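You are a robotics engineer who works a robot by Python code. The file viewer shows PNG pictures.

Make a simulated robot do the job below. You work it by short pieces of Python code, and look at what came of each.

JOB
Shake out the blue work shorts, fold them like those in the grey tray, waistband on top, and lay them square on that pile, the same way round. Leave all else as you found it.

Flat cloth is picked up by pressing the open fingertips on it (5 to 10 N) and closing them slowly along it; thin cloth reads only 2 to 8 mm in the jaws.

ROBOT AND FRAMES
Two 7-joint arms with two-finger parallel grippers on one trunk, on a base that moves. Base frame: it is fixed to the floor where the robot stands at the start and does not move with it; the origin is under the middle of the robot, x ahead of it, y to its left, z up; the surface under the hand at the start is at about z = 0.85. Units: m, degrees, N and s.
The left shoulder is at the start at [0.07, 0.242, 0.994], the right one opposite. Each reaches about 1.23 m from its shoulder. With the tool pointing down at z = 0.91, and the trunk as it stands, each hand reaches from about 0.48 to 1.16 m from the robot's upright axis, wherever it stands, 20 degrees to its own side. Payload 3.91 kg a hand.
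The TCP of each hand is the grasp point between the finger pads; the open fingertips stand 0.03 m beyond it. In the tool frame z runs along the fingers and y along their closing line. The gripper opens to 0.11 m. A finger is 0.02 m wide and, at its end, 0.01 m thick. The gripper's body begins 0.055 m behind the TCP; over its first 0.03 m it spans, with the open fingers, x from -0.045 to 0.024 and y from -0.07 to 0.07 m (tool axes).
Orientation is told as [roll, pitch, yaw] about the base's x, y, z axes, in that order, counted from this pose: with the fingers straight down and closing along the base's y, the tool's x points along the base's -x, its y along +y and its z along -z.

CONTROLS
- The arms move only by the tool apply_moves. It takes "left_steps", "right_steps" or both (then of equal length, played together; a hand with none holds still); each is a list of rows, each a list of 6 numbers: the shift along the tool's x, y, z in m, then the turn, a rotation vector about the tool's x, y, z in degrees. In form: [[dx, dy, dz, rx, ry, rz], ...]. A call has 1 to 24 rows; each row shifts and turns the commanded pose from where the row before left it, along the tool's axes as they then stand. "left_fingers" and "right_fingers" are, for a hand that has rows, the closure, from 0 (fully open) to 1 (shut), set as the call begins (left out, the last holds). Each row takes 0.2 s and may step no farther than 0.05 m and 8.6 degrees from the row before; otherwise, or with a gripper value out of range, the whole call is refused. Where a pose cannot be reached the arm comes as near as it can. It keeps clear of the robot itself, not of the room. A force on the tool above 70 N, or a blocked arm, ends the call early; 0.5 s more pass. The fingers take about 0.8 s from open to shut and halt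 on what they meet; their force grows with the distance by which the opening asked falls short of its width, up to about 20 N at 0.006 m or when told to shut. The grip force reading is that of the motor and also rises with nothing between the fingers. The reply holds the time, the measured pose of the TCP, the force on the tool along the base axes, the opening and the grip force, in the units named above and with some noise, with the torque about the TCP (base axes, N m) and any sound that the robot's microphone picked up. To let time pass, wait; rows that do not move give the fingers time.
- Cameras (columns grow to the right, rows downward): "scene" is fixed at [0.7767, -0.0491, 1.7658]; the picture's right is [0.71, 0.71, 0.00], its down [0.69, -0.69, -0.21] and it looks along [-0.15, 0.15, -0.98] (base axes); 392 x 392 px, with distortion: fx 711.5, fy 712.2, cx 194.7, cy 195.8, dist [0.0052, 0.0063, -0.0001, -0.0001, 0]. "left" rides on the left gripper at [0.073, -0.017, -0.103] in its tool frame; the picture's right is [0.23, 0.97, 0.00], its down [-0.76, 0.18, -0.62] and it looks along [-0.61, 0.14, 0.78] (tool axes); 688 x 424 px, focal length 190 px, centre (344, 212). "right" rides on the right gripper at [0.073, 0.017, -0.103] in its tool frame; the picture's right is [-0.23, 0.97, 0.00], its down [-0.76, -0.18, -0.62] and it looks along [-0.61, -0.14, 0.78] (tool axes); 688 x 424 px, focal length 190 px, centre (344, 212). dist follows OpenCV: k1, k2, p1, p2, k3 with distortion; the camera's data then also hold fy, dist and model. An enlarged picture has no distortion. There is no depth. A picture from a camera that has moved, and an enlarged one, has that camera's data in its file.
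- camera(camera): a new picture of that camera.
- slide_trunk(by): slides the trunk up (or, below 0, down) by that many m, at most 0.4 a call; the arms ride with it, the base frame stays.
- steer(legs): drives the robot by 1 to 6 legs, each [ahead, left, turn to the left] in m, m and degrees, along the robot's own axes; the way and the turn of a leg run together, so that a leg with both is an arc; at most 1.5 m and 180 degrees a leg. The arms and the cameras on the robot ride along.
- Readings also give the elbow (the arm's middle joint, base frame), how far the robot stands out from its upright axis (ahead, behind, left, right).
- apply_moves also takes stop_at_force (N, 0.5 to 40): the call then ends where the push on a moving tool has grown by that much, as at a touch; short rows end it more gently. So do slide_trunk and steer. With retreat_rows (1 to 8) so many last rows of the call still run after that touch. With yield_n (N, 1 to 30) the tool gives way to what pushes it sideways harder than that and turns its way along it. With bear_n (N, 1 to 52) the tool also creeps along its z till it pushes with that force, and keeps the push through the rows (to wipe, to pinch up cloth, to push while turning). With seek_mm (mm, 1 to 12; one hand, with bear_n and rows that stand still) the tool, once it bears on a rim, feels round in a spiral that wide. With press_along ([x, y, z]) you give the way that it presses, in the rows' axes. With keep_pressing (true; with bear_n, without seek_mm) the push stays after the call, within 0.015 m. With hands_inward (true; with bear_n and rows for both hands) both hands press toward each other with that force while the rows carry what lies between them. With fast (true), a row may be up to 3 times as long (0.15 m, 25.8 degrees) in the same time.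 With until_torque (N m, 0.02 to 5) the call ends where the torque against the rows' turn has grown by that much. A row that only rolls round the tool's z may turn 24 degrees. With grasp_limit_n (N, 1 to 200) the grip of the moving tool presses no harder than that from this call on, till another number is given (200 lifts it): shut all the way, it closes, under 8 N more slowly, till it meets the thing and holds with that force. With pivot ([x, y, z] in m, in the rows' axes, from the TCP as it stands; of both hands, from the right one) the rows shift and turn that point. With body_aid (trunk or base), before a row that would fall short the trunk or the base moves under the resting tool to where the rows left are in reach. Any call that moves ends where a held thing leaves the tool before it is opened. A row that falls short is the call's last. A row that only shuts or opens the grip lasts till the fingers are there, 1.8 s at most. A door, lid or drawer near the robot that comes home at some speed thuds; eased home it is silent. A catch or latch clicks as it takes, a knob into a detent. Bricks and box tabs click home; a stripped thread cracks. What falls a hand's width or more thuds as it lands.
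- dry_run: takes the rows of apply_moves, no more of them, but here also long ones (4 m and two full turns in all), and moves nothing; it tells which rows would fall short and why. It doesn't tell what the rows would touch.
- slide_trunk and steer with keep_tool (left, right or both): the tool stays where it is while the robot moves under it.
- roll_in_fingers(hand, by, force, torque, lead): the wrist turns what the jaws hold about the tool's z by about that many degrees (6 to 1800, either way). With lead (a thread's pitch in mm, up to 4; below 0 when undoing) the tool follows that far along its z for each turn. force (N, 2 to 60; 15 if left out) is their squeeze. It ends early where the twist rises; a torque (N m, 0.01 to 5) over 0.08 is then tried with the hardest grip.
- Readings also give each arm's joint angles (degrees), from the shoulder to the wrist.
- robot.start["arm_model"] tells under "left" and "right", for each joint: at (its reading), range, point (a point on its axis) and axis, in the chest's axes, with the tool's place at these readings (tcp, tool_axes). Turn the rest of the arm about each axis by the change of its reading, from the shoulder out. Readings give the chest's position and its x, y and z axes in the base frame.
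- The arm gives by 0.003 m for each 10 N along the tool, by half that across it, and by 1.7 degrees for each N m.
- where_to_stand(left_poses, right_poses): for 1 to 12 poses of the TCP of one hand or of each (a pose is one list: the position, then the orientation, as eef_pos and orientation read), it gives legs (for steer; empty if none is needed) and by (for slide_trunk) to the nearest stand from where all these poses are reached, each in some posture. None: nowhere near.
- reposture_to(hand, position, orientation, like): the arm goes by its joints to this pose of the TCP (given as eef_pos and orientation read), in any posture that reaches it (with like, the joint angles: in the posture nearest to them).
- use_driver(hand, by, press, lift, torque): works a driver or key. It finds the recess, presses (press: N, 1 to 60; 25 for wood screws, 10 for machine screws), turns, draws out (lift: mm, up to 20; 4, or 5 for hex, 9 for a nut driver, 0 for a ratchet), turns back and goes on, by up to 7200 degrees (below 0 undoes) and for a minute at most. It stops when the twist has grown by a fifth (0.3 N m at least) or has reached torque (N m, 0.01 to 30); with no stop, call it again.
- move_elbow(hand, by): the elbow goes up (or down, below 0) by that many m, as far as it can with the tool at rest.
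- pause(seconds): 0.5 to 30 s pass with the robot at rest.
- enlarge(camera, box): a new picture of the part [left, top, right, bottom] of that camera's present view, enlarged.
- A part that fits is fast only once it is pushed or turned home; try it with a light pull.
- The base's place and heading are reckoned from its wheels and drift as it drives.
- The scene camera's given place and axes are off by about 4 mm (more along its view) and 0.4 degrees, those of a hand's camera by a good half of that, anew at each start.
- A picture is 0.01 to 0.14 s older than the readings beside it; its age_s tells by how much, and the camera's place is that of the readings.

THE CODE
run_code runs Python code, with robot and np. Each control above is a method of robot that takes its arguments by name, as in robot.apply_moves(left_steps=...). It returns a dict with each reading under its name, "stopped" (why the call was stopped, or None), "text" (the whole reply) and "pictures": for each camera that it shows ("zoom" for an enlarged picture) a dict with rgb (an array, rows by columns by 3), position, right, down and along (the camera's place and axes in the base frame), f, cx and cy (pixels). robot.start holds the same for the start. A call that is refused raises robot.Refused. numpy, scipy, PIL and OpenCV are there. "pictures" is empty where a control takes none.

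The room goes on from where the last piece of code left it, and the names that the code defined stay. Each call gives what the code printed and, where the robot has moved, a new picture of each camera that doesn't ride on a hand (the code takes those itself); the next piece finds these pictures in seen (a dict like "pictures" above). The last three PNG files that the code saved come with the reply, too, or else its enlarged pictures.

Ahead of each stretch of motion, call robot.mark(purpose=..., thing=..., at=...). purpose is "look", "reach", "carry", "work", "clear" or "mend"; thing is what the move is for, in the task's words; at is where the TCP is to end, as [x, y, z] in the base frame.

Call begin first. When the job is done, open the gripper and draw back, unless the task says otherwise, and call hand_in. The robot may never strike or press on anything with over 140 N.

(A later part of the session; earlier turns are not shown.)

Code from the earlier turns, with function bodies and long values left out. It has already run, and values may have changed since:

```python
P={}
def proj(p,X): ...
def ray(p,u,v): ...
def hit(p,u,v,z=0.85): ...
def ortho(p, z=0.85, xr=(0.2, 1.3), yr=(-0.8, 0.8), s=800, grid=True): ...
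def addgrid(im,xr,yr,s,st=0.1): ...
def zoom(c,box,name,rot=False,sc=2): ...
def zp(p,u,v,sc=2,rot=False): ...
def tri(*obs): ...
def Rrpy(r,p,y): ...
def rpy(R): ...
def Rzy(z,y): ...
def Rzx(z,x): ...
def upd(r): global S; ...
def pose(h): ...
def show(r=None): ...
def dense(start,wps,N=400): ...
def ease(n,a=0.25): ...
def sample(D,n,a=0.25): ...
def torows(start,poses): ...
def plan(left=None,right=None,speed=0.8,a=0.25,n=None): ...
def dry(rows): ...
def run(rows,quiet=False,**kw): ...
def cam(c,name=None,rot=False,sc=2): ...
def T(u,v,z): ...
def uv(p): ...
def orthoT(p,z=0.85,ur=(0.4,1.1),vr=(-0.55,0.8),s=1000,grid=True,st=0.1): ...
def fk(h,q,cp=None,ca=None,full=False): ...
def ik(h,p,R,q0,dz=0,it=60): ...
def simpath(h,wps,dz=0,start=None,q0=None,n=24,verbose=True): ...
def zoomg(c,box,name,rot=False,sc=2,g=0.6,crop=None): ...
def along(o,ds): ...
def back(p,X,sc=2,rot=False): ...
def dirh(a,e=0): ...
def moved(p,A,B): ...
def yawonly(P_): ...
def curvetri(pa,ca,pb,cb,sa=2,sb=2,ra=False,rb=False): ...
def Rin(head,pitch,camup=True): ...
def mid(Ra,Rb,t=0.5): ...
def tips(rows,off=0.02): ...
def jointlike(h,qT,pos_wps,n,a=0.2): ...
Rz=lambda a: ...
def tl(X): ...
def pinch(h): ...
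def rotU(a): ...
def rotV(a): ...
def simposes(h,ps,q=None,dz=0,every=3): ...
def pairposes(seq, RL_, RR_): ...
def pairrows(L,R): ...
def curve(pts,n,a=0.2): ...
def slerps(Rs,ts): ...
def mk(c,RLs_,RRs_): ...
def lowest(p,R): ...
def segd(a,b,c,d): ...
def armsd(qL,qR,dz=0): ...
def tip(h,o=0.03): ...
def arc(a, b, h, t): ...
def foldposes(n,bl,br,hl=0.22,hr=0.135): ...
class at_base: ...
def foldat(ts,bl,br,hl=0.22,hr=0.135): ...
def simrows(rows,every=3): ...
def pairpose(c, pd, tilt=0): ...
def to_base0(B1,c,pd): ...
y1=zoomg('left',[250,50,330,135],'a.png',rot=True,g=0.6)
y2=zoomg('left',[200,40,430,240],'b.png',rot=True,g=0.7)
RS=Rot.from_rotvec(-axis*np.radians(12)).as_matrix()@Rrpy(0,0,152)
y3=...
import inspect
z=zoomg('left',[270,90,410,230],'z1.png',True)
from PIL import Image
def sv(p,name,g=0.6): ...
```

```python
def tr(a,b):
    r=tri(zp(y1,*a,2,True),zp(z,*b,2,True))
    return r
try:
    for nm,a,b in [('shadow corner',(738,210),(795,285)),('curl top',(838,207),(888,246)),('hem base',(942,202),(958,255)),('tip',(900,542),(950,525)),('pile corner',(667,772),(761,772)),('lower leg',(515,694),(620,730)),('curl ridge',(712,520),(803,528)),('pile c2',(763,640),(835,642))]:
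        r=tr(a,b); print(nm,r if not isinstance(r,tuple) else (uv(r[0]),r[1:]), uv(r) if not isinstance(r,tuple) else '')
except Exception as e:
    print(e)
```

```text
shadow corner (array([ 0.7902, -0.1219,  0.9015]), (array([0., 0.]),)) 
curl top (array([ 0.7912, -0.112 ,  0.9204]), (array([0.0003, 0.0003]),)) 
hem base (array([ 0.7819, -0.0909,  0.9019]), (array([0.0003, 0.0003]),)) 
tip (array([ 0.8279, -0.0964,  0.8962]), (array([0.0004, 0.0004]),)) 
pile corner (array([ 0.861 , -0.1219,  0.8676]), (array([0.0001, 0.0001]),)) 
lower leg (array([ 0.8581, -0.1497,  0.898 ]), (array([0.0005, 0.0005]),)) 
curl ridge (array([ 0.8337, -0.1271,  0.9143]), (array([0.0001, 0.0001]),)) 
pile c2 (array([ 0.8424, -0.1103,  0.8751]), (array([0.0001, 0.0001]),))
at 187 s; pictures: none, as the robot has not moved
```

```python
def tp(u,v,z): return (T(u,v,z)-0.03*RS[:,2],RS)
wp=[tp(0.811,-0.149,0.915),tp(0.813,-0.142,0.906),tp(0.822,-0.120,0.905),tp(0.836,-0.088,0.902)]
rows=plan(left=wp,speed=0.15)
print(len(rows['left_steps']) if isinstance(rows,dict) else len(rows))
dry(rows)
robot.mark(purpose='mend',thing='curled hem corner of the blue work shorts',at=list(map(float,wp[-1][0])))
r=run(rows)
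print(uv(tip('left')))
z3=zoomg('left',[270,80,560,280],'z3.png',True)
```

```text
18
n 18 every row is in reach
t 191.1 stopped None
  left [0.7845, -0.2975, 0.9321] [-11.5, 2.5, 152.0] F [0.0, -0.4, 0.3] w 0.0 g 15.2 q [93.5, 26.8, -107.5, 94.4, 83.7, -82.5, -117.4] elb [0.702, 0.158, 1.264]
  right [0.4418, -0.5346, 1.1295] [-0.3, -0.2, 165.3] F [-0.3, -0.1, -0.1] w 0.0241 g 0.0 q [126.8, 61.6, -121.9, 129.8, -76.4, 80.3, 55.2] elb [0.032, -0.821, 1.399]
[ 0.8365 -0.0875  0.9027]
at 191 s; pictures: scene, z3.png
```

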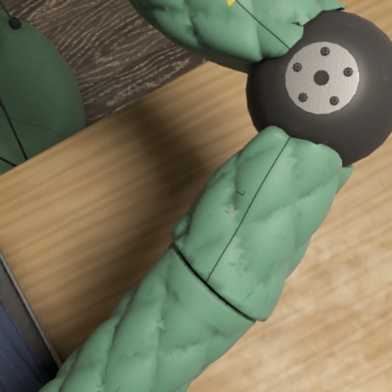

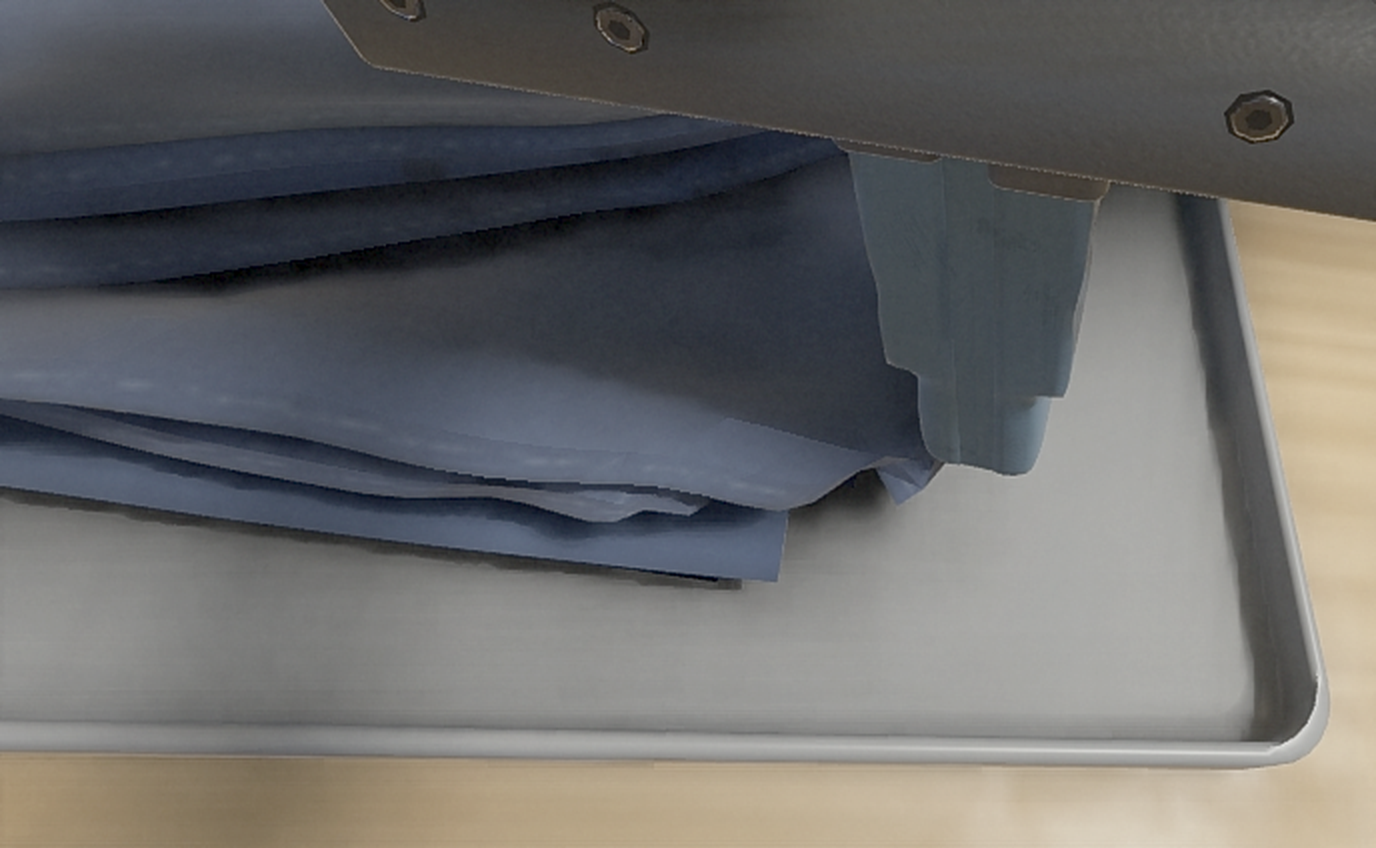

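```python
z4=zoomg('left',[290,130,400,220],'z4.png',True,g=0.5)
cam('left','l.png',True)
```

```text
at 191 s; pictures: z4.png, l.png
```

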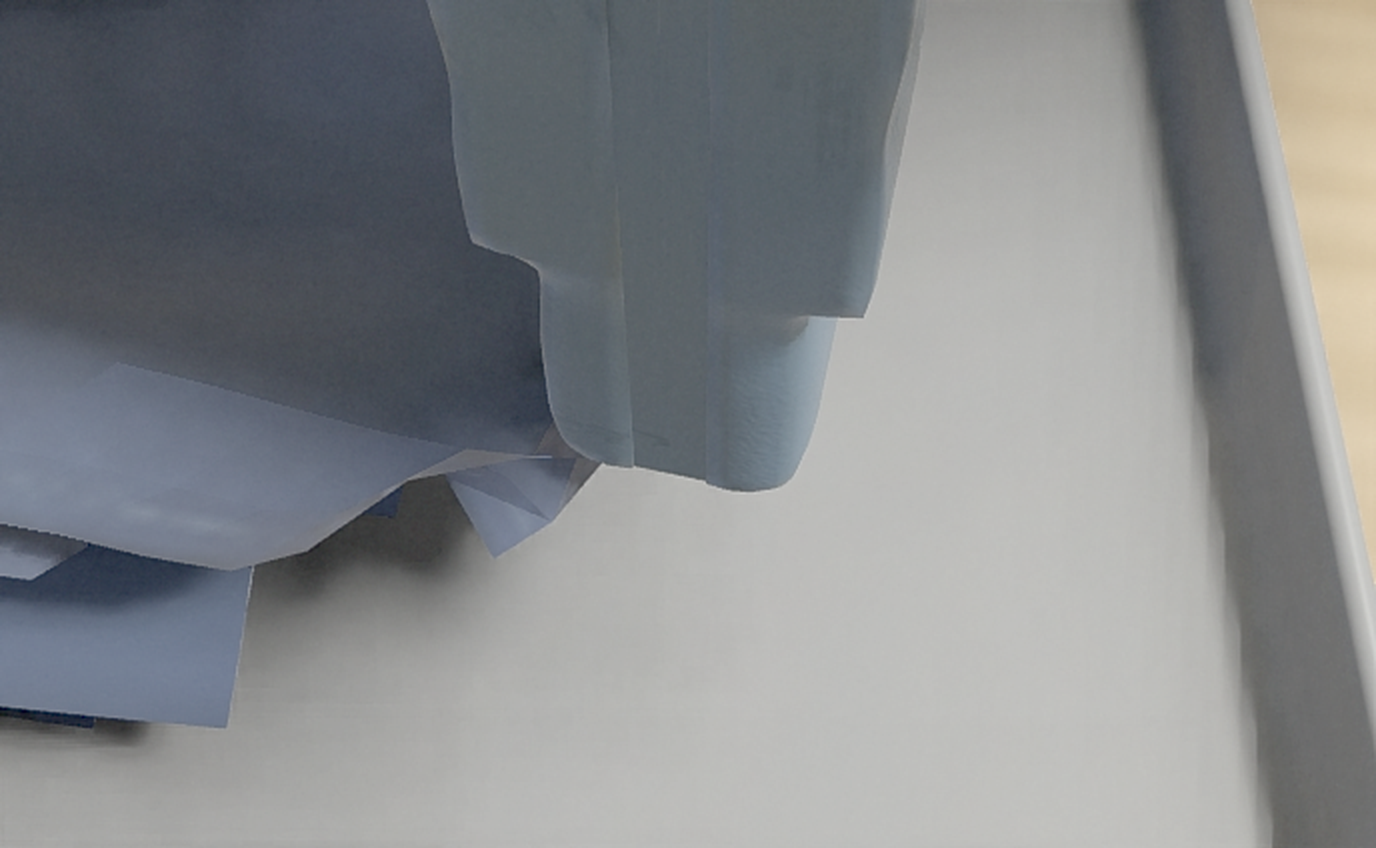

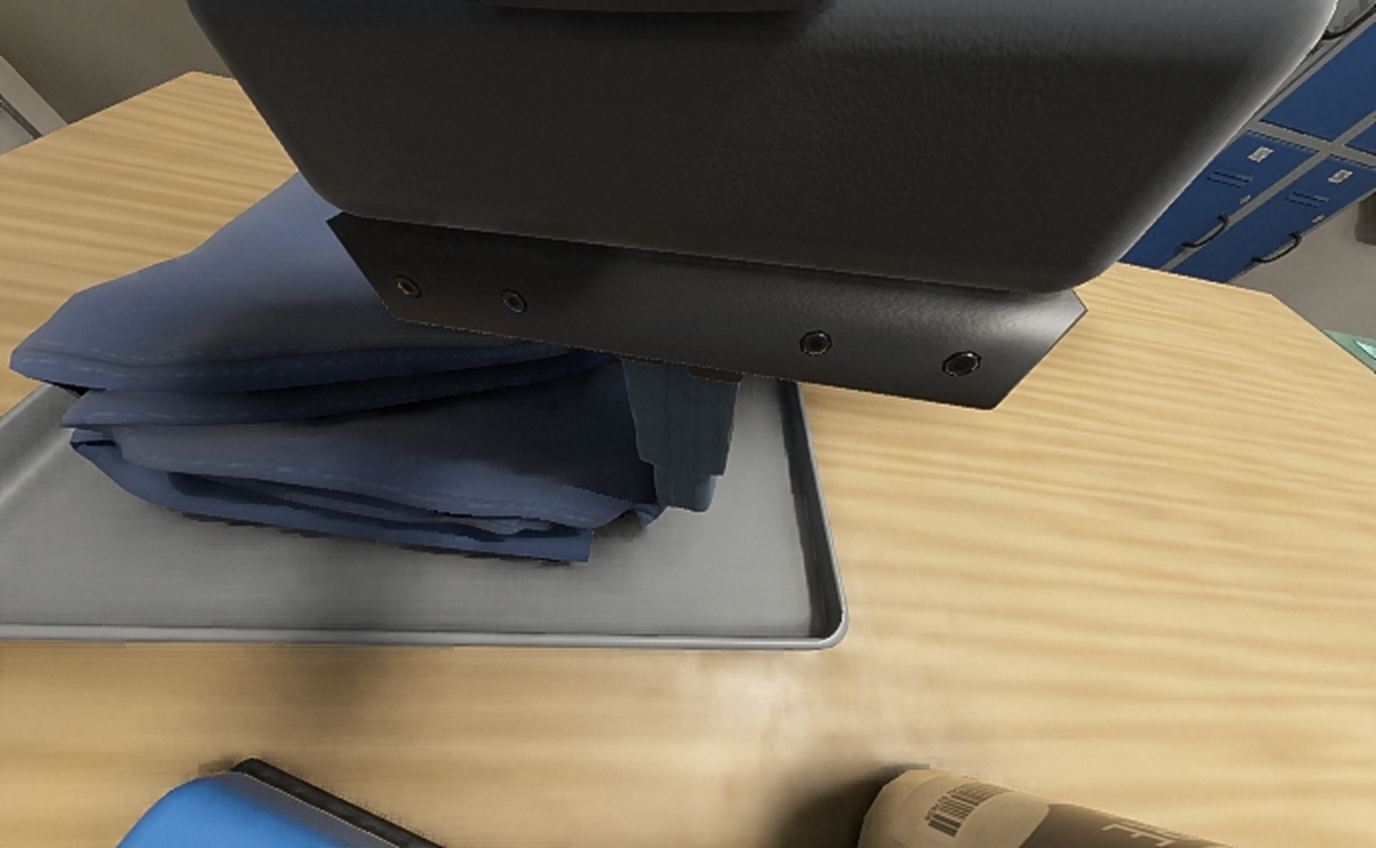

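```python
Rd=Rrpy(0,0,165.6)
wp=[tp(0.840,-0.078,0.906),tp(0.838,-0.078,0.935),(T(0.815,-0.14,1.04),mid(RS,Rd,0.6))]
rows=plan(left=wp,speed=0.5)
dry(rows)
robot.mark(purpose='clear',thing='blue work shorts',at=list(map(float,wp[-1][0])))
r=run(rows)
cam('left','l.png',True)
z5=zoomg('left',[270,80,560,280],'z5.png',True)
```

```text
n 8 every row is in reach
t 193.2 stopped None
  left [0.7538, -0.3383, 1.0402] [-4.7, 1.5, 159.8] F [0.1, -0.6, -0.1] w 0.0 g 15.6 q [98.0, 26.0, -101.2, 95.6, 92.9, -85.3, -109.5] elb [0.699, 0.151, 1.306]
  right [0.442, -0.5343, 1.1296] [-0.3, -0.2, 165.3] F [-0.1, 0.1, 0.1] w 0.0241 g 0.1 q [126.8, 61.6, -121.8, 129.7, -76.3, 80.4, 55.2] elb [0.033, -0.821, 1.399]
at 193 s; pictures: scene, l.png, z5.png
```

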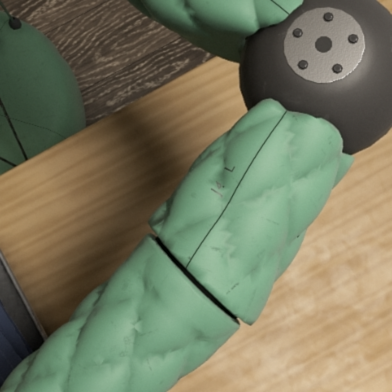

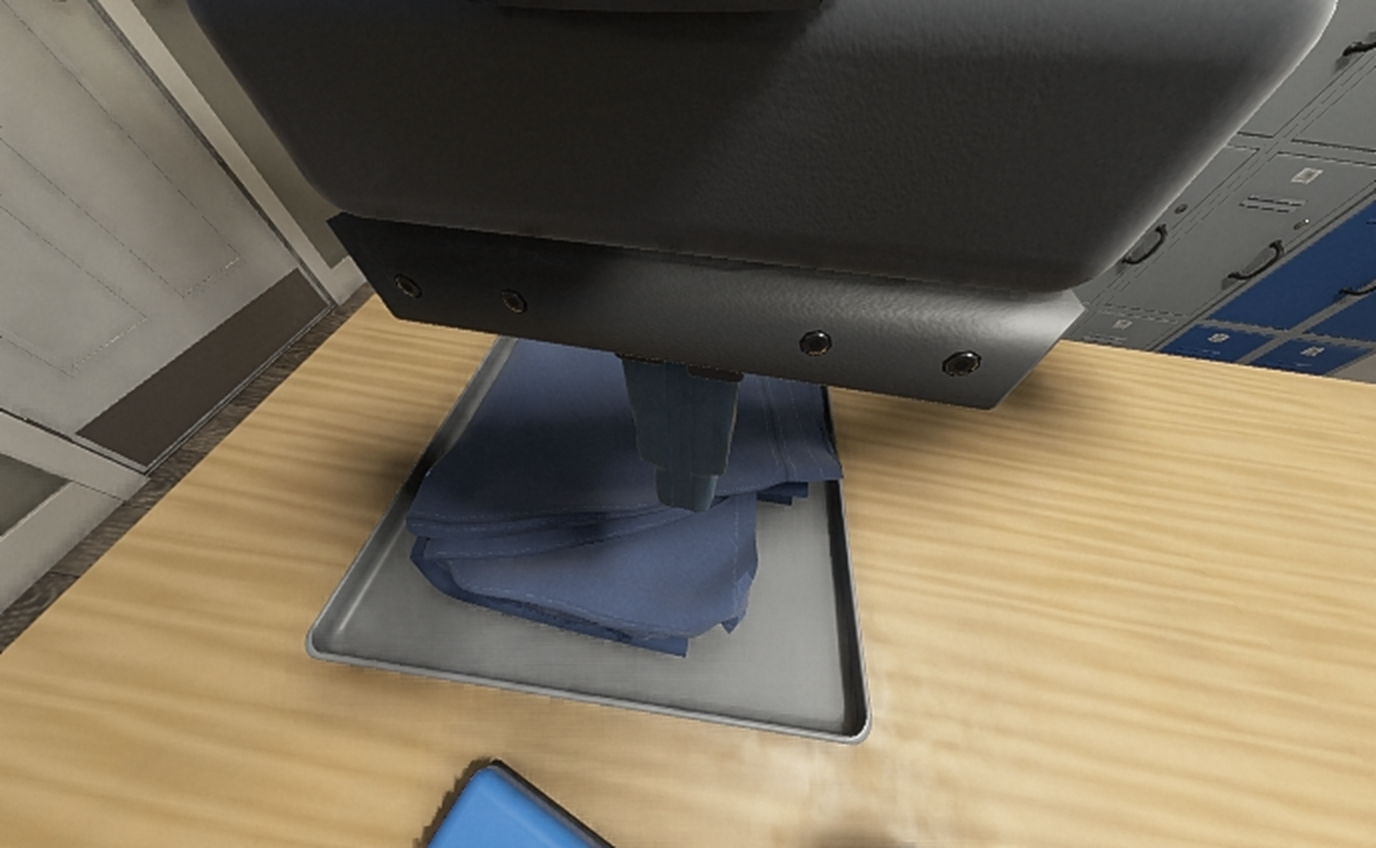

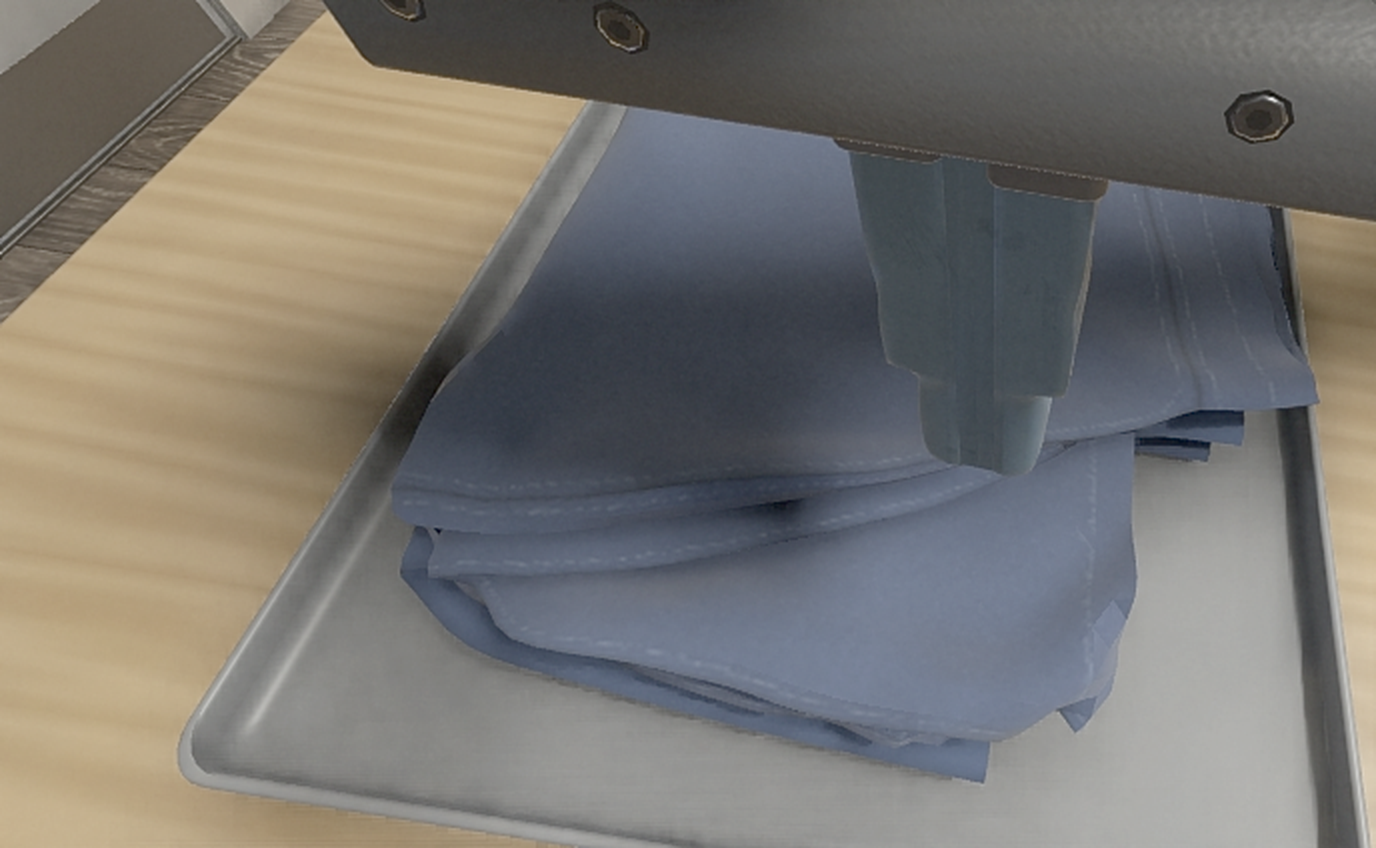

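```python
pr,Rr=pose('right')
wl=[(T(0.76,-0.17,1.17),Rd)]
wr=[(pr+np.array([0,0,0.04]),Rr)]
rows=plan(left=wl,right=wr,speed=0.5)
dry(rows)
robot.mark(purpose='clear',thing='blue work shorts on the pile',at=list(map(float,wl[-1][0])))
r=run(rows,left_fingers=0,right_fingers=0)
cam('left','l.png',True)
orthoT(P['left'],0.895,(0.45,1.05),(-0.45,0.15),1600,st=0.05).save('o.png')
cam('right','r.png',True)
```

```text
n 8 every row is in reach
t 195.3 stopped None
  left [0.6936, -0.3529, 1.1696] [0.2, 0.1, 165.9] F [-0.2, -0.7, -0.2] w 0.11 g 0.0 q [104.0, 26.2, -94.5, 99.9, 102.1, -89.2, -99.2] elb [0.69, 0.156, 1.363]
  right [0.4417, -0.5347, 1.1701] [-0.1, -0.2, 165.5] F [-0.2, -0.2, 0.1] w 0.11 g 0.0 q [129.0, 61.6, -119.4, 128.8, -72.9, 83.7, 54.3] elb [0.027, -0.818, 1.41]
at 195 s; pictures: scene, l.png, o.png, r.png
```

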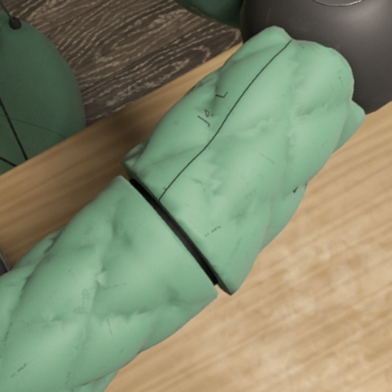

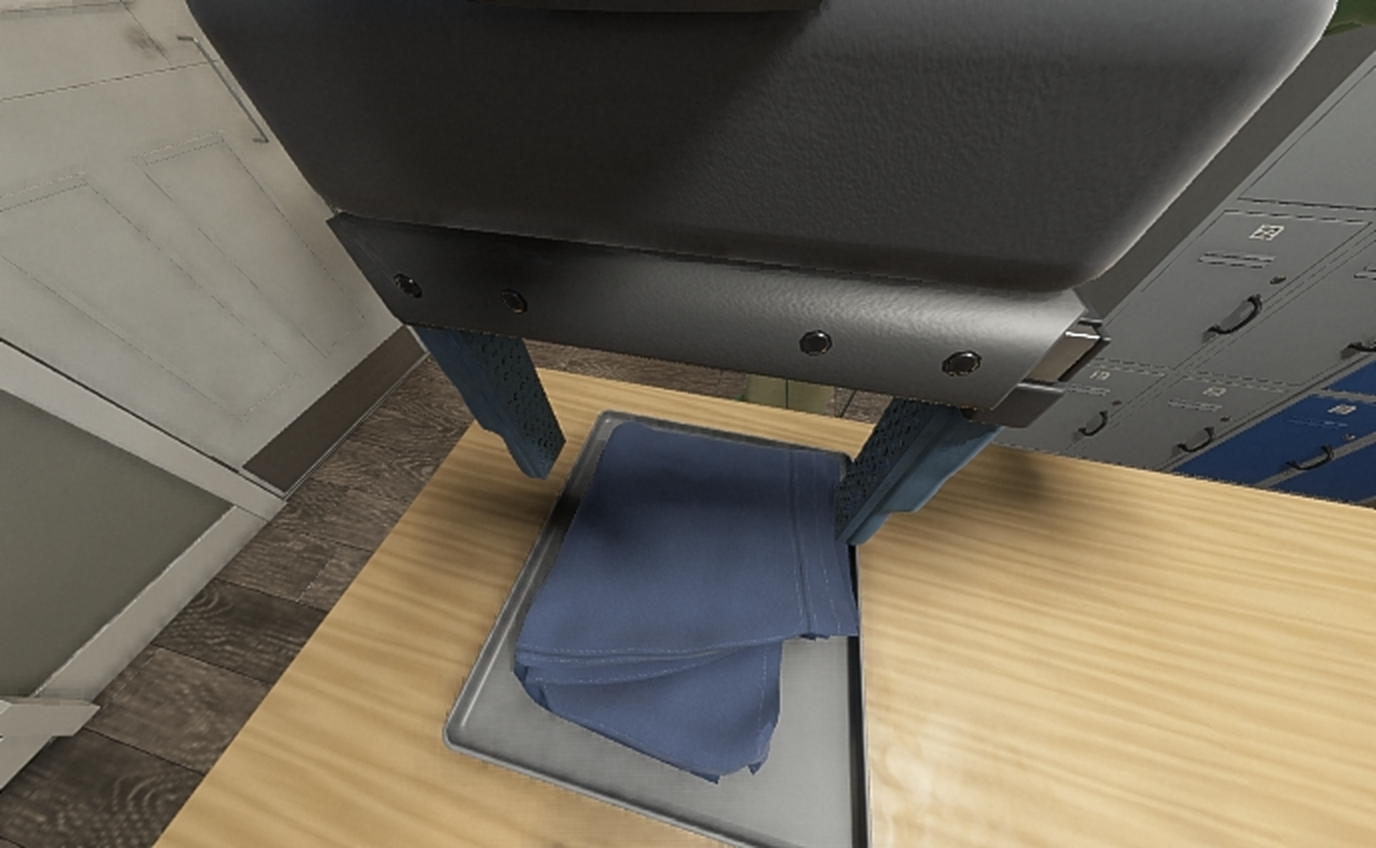

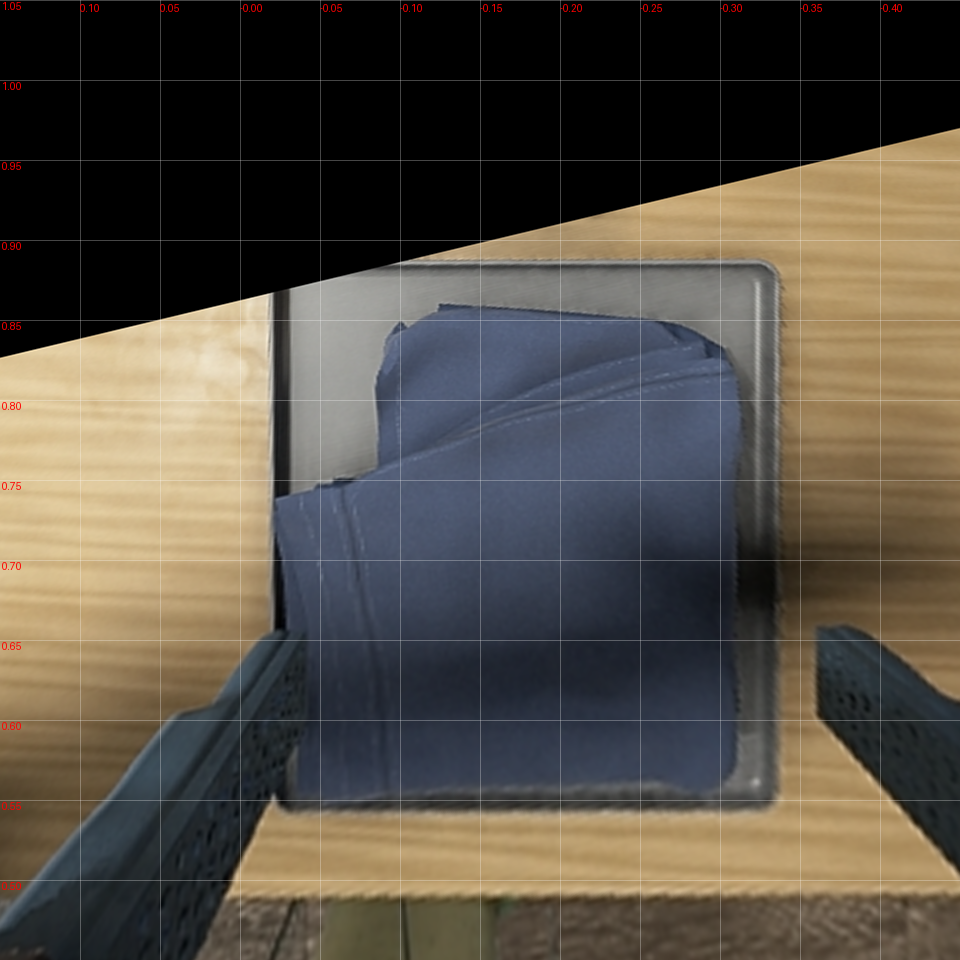

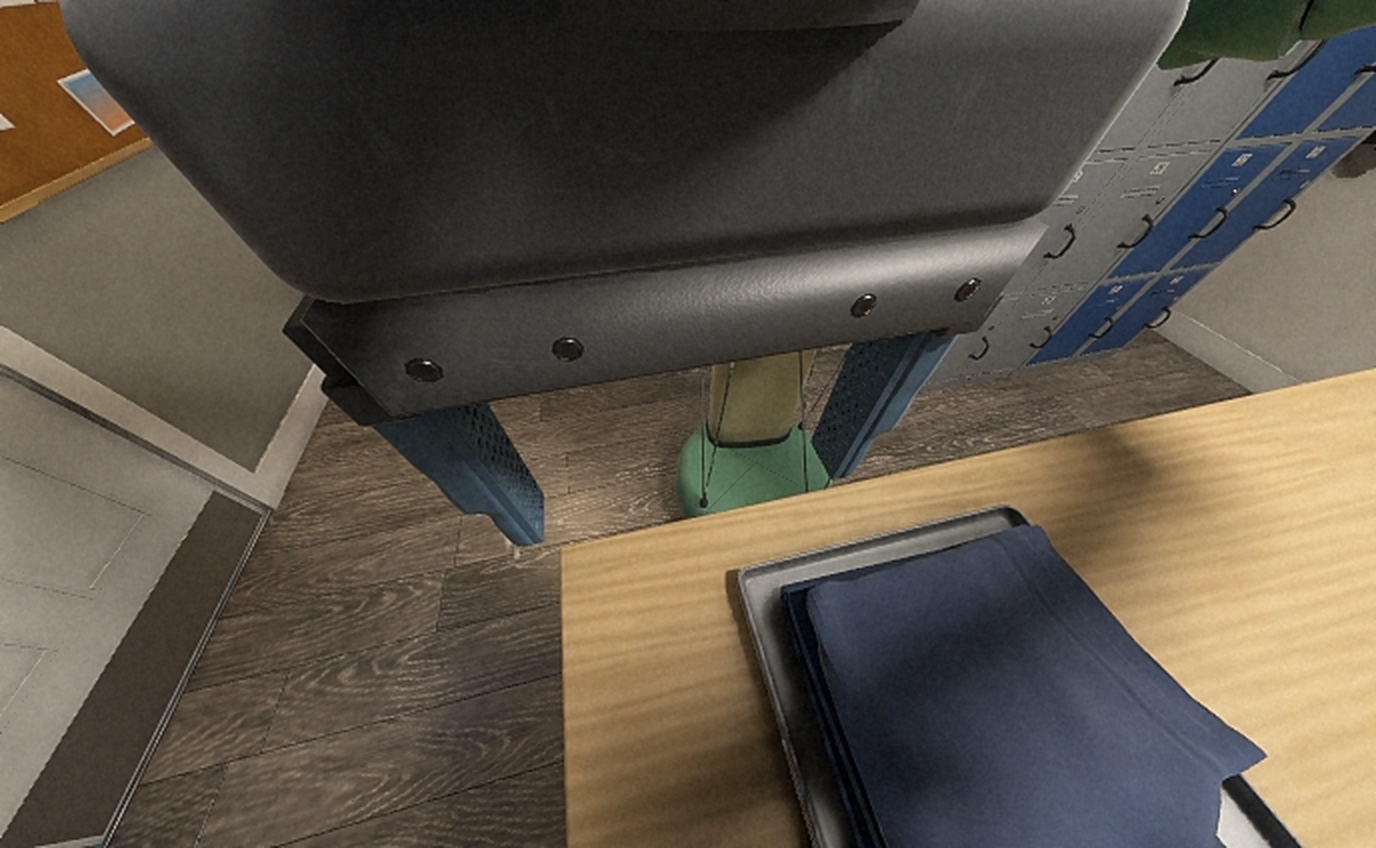

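Request:
hand_in()

```text
Handed in.
```

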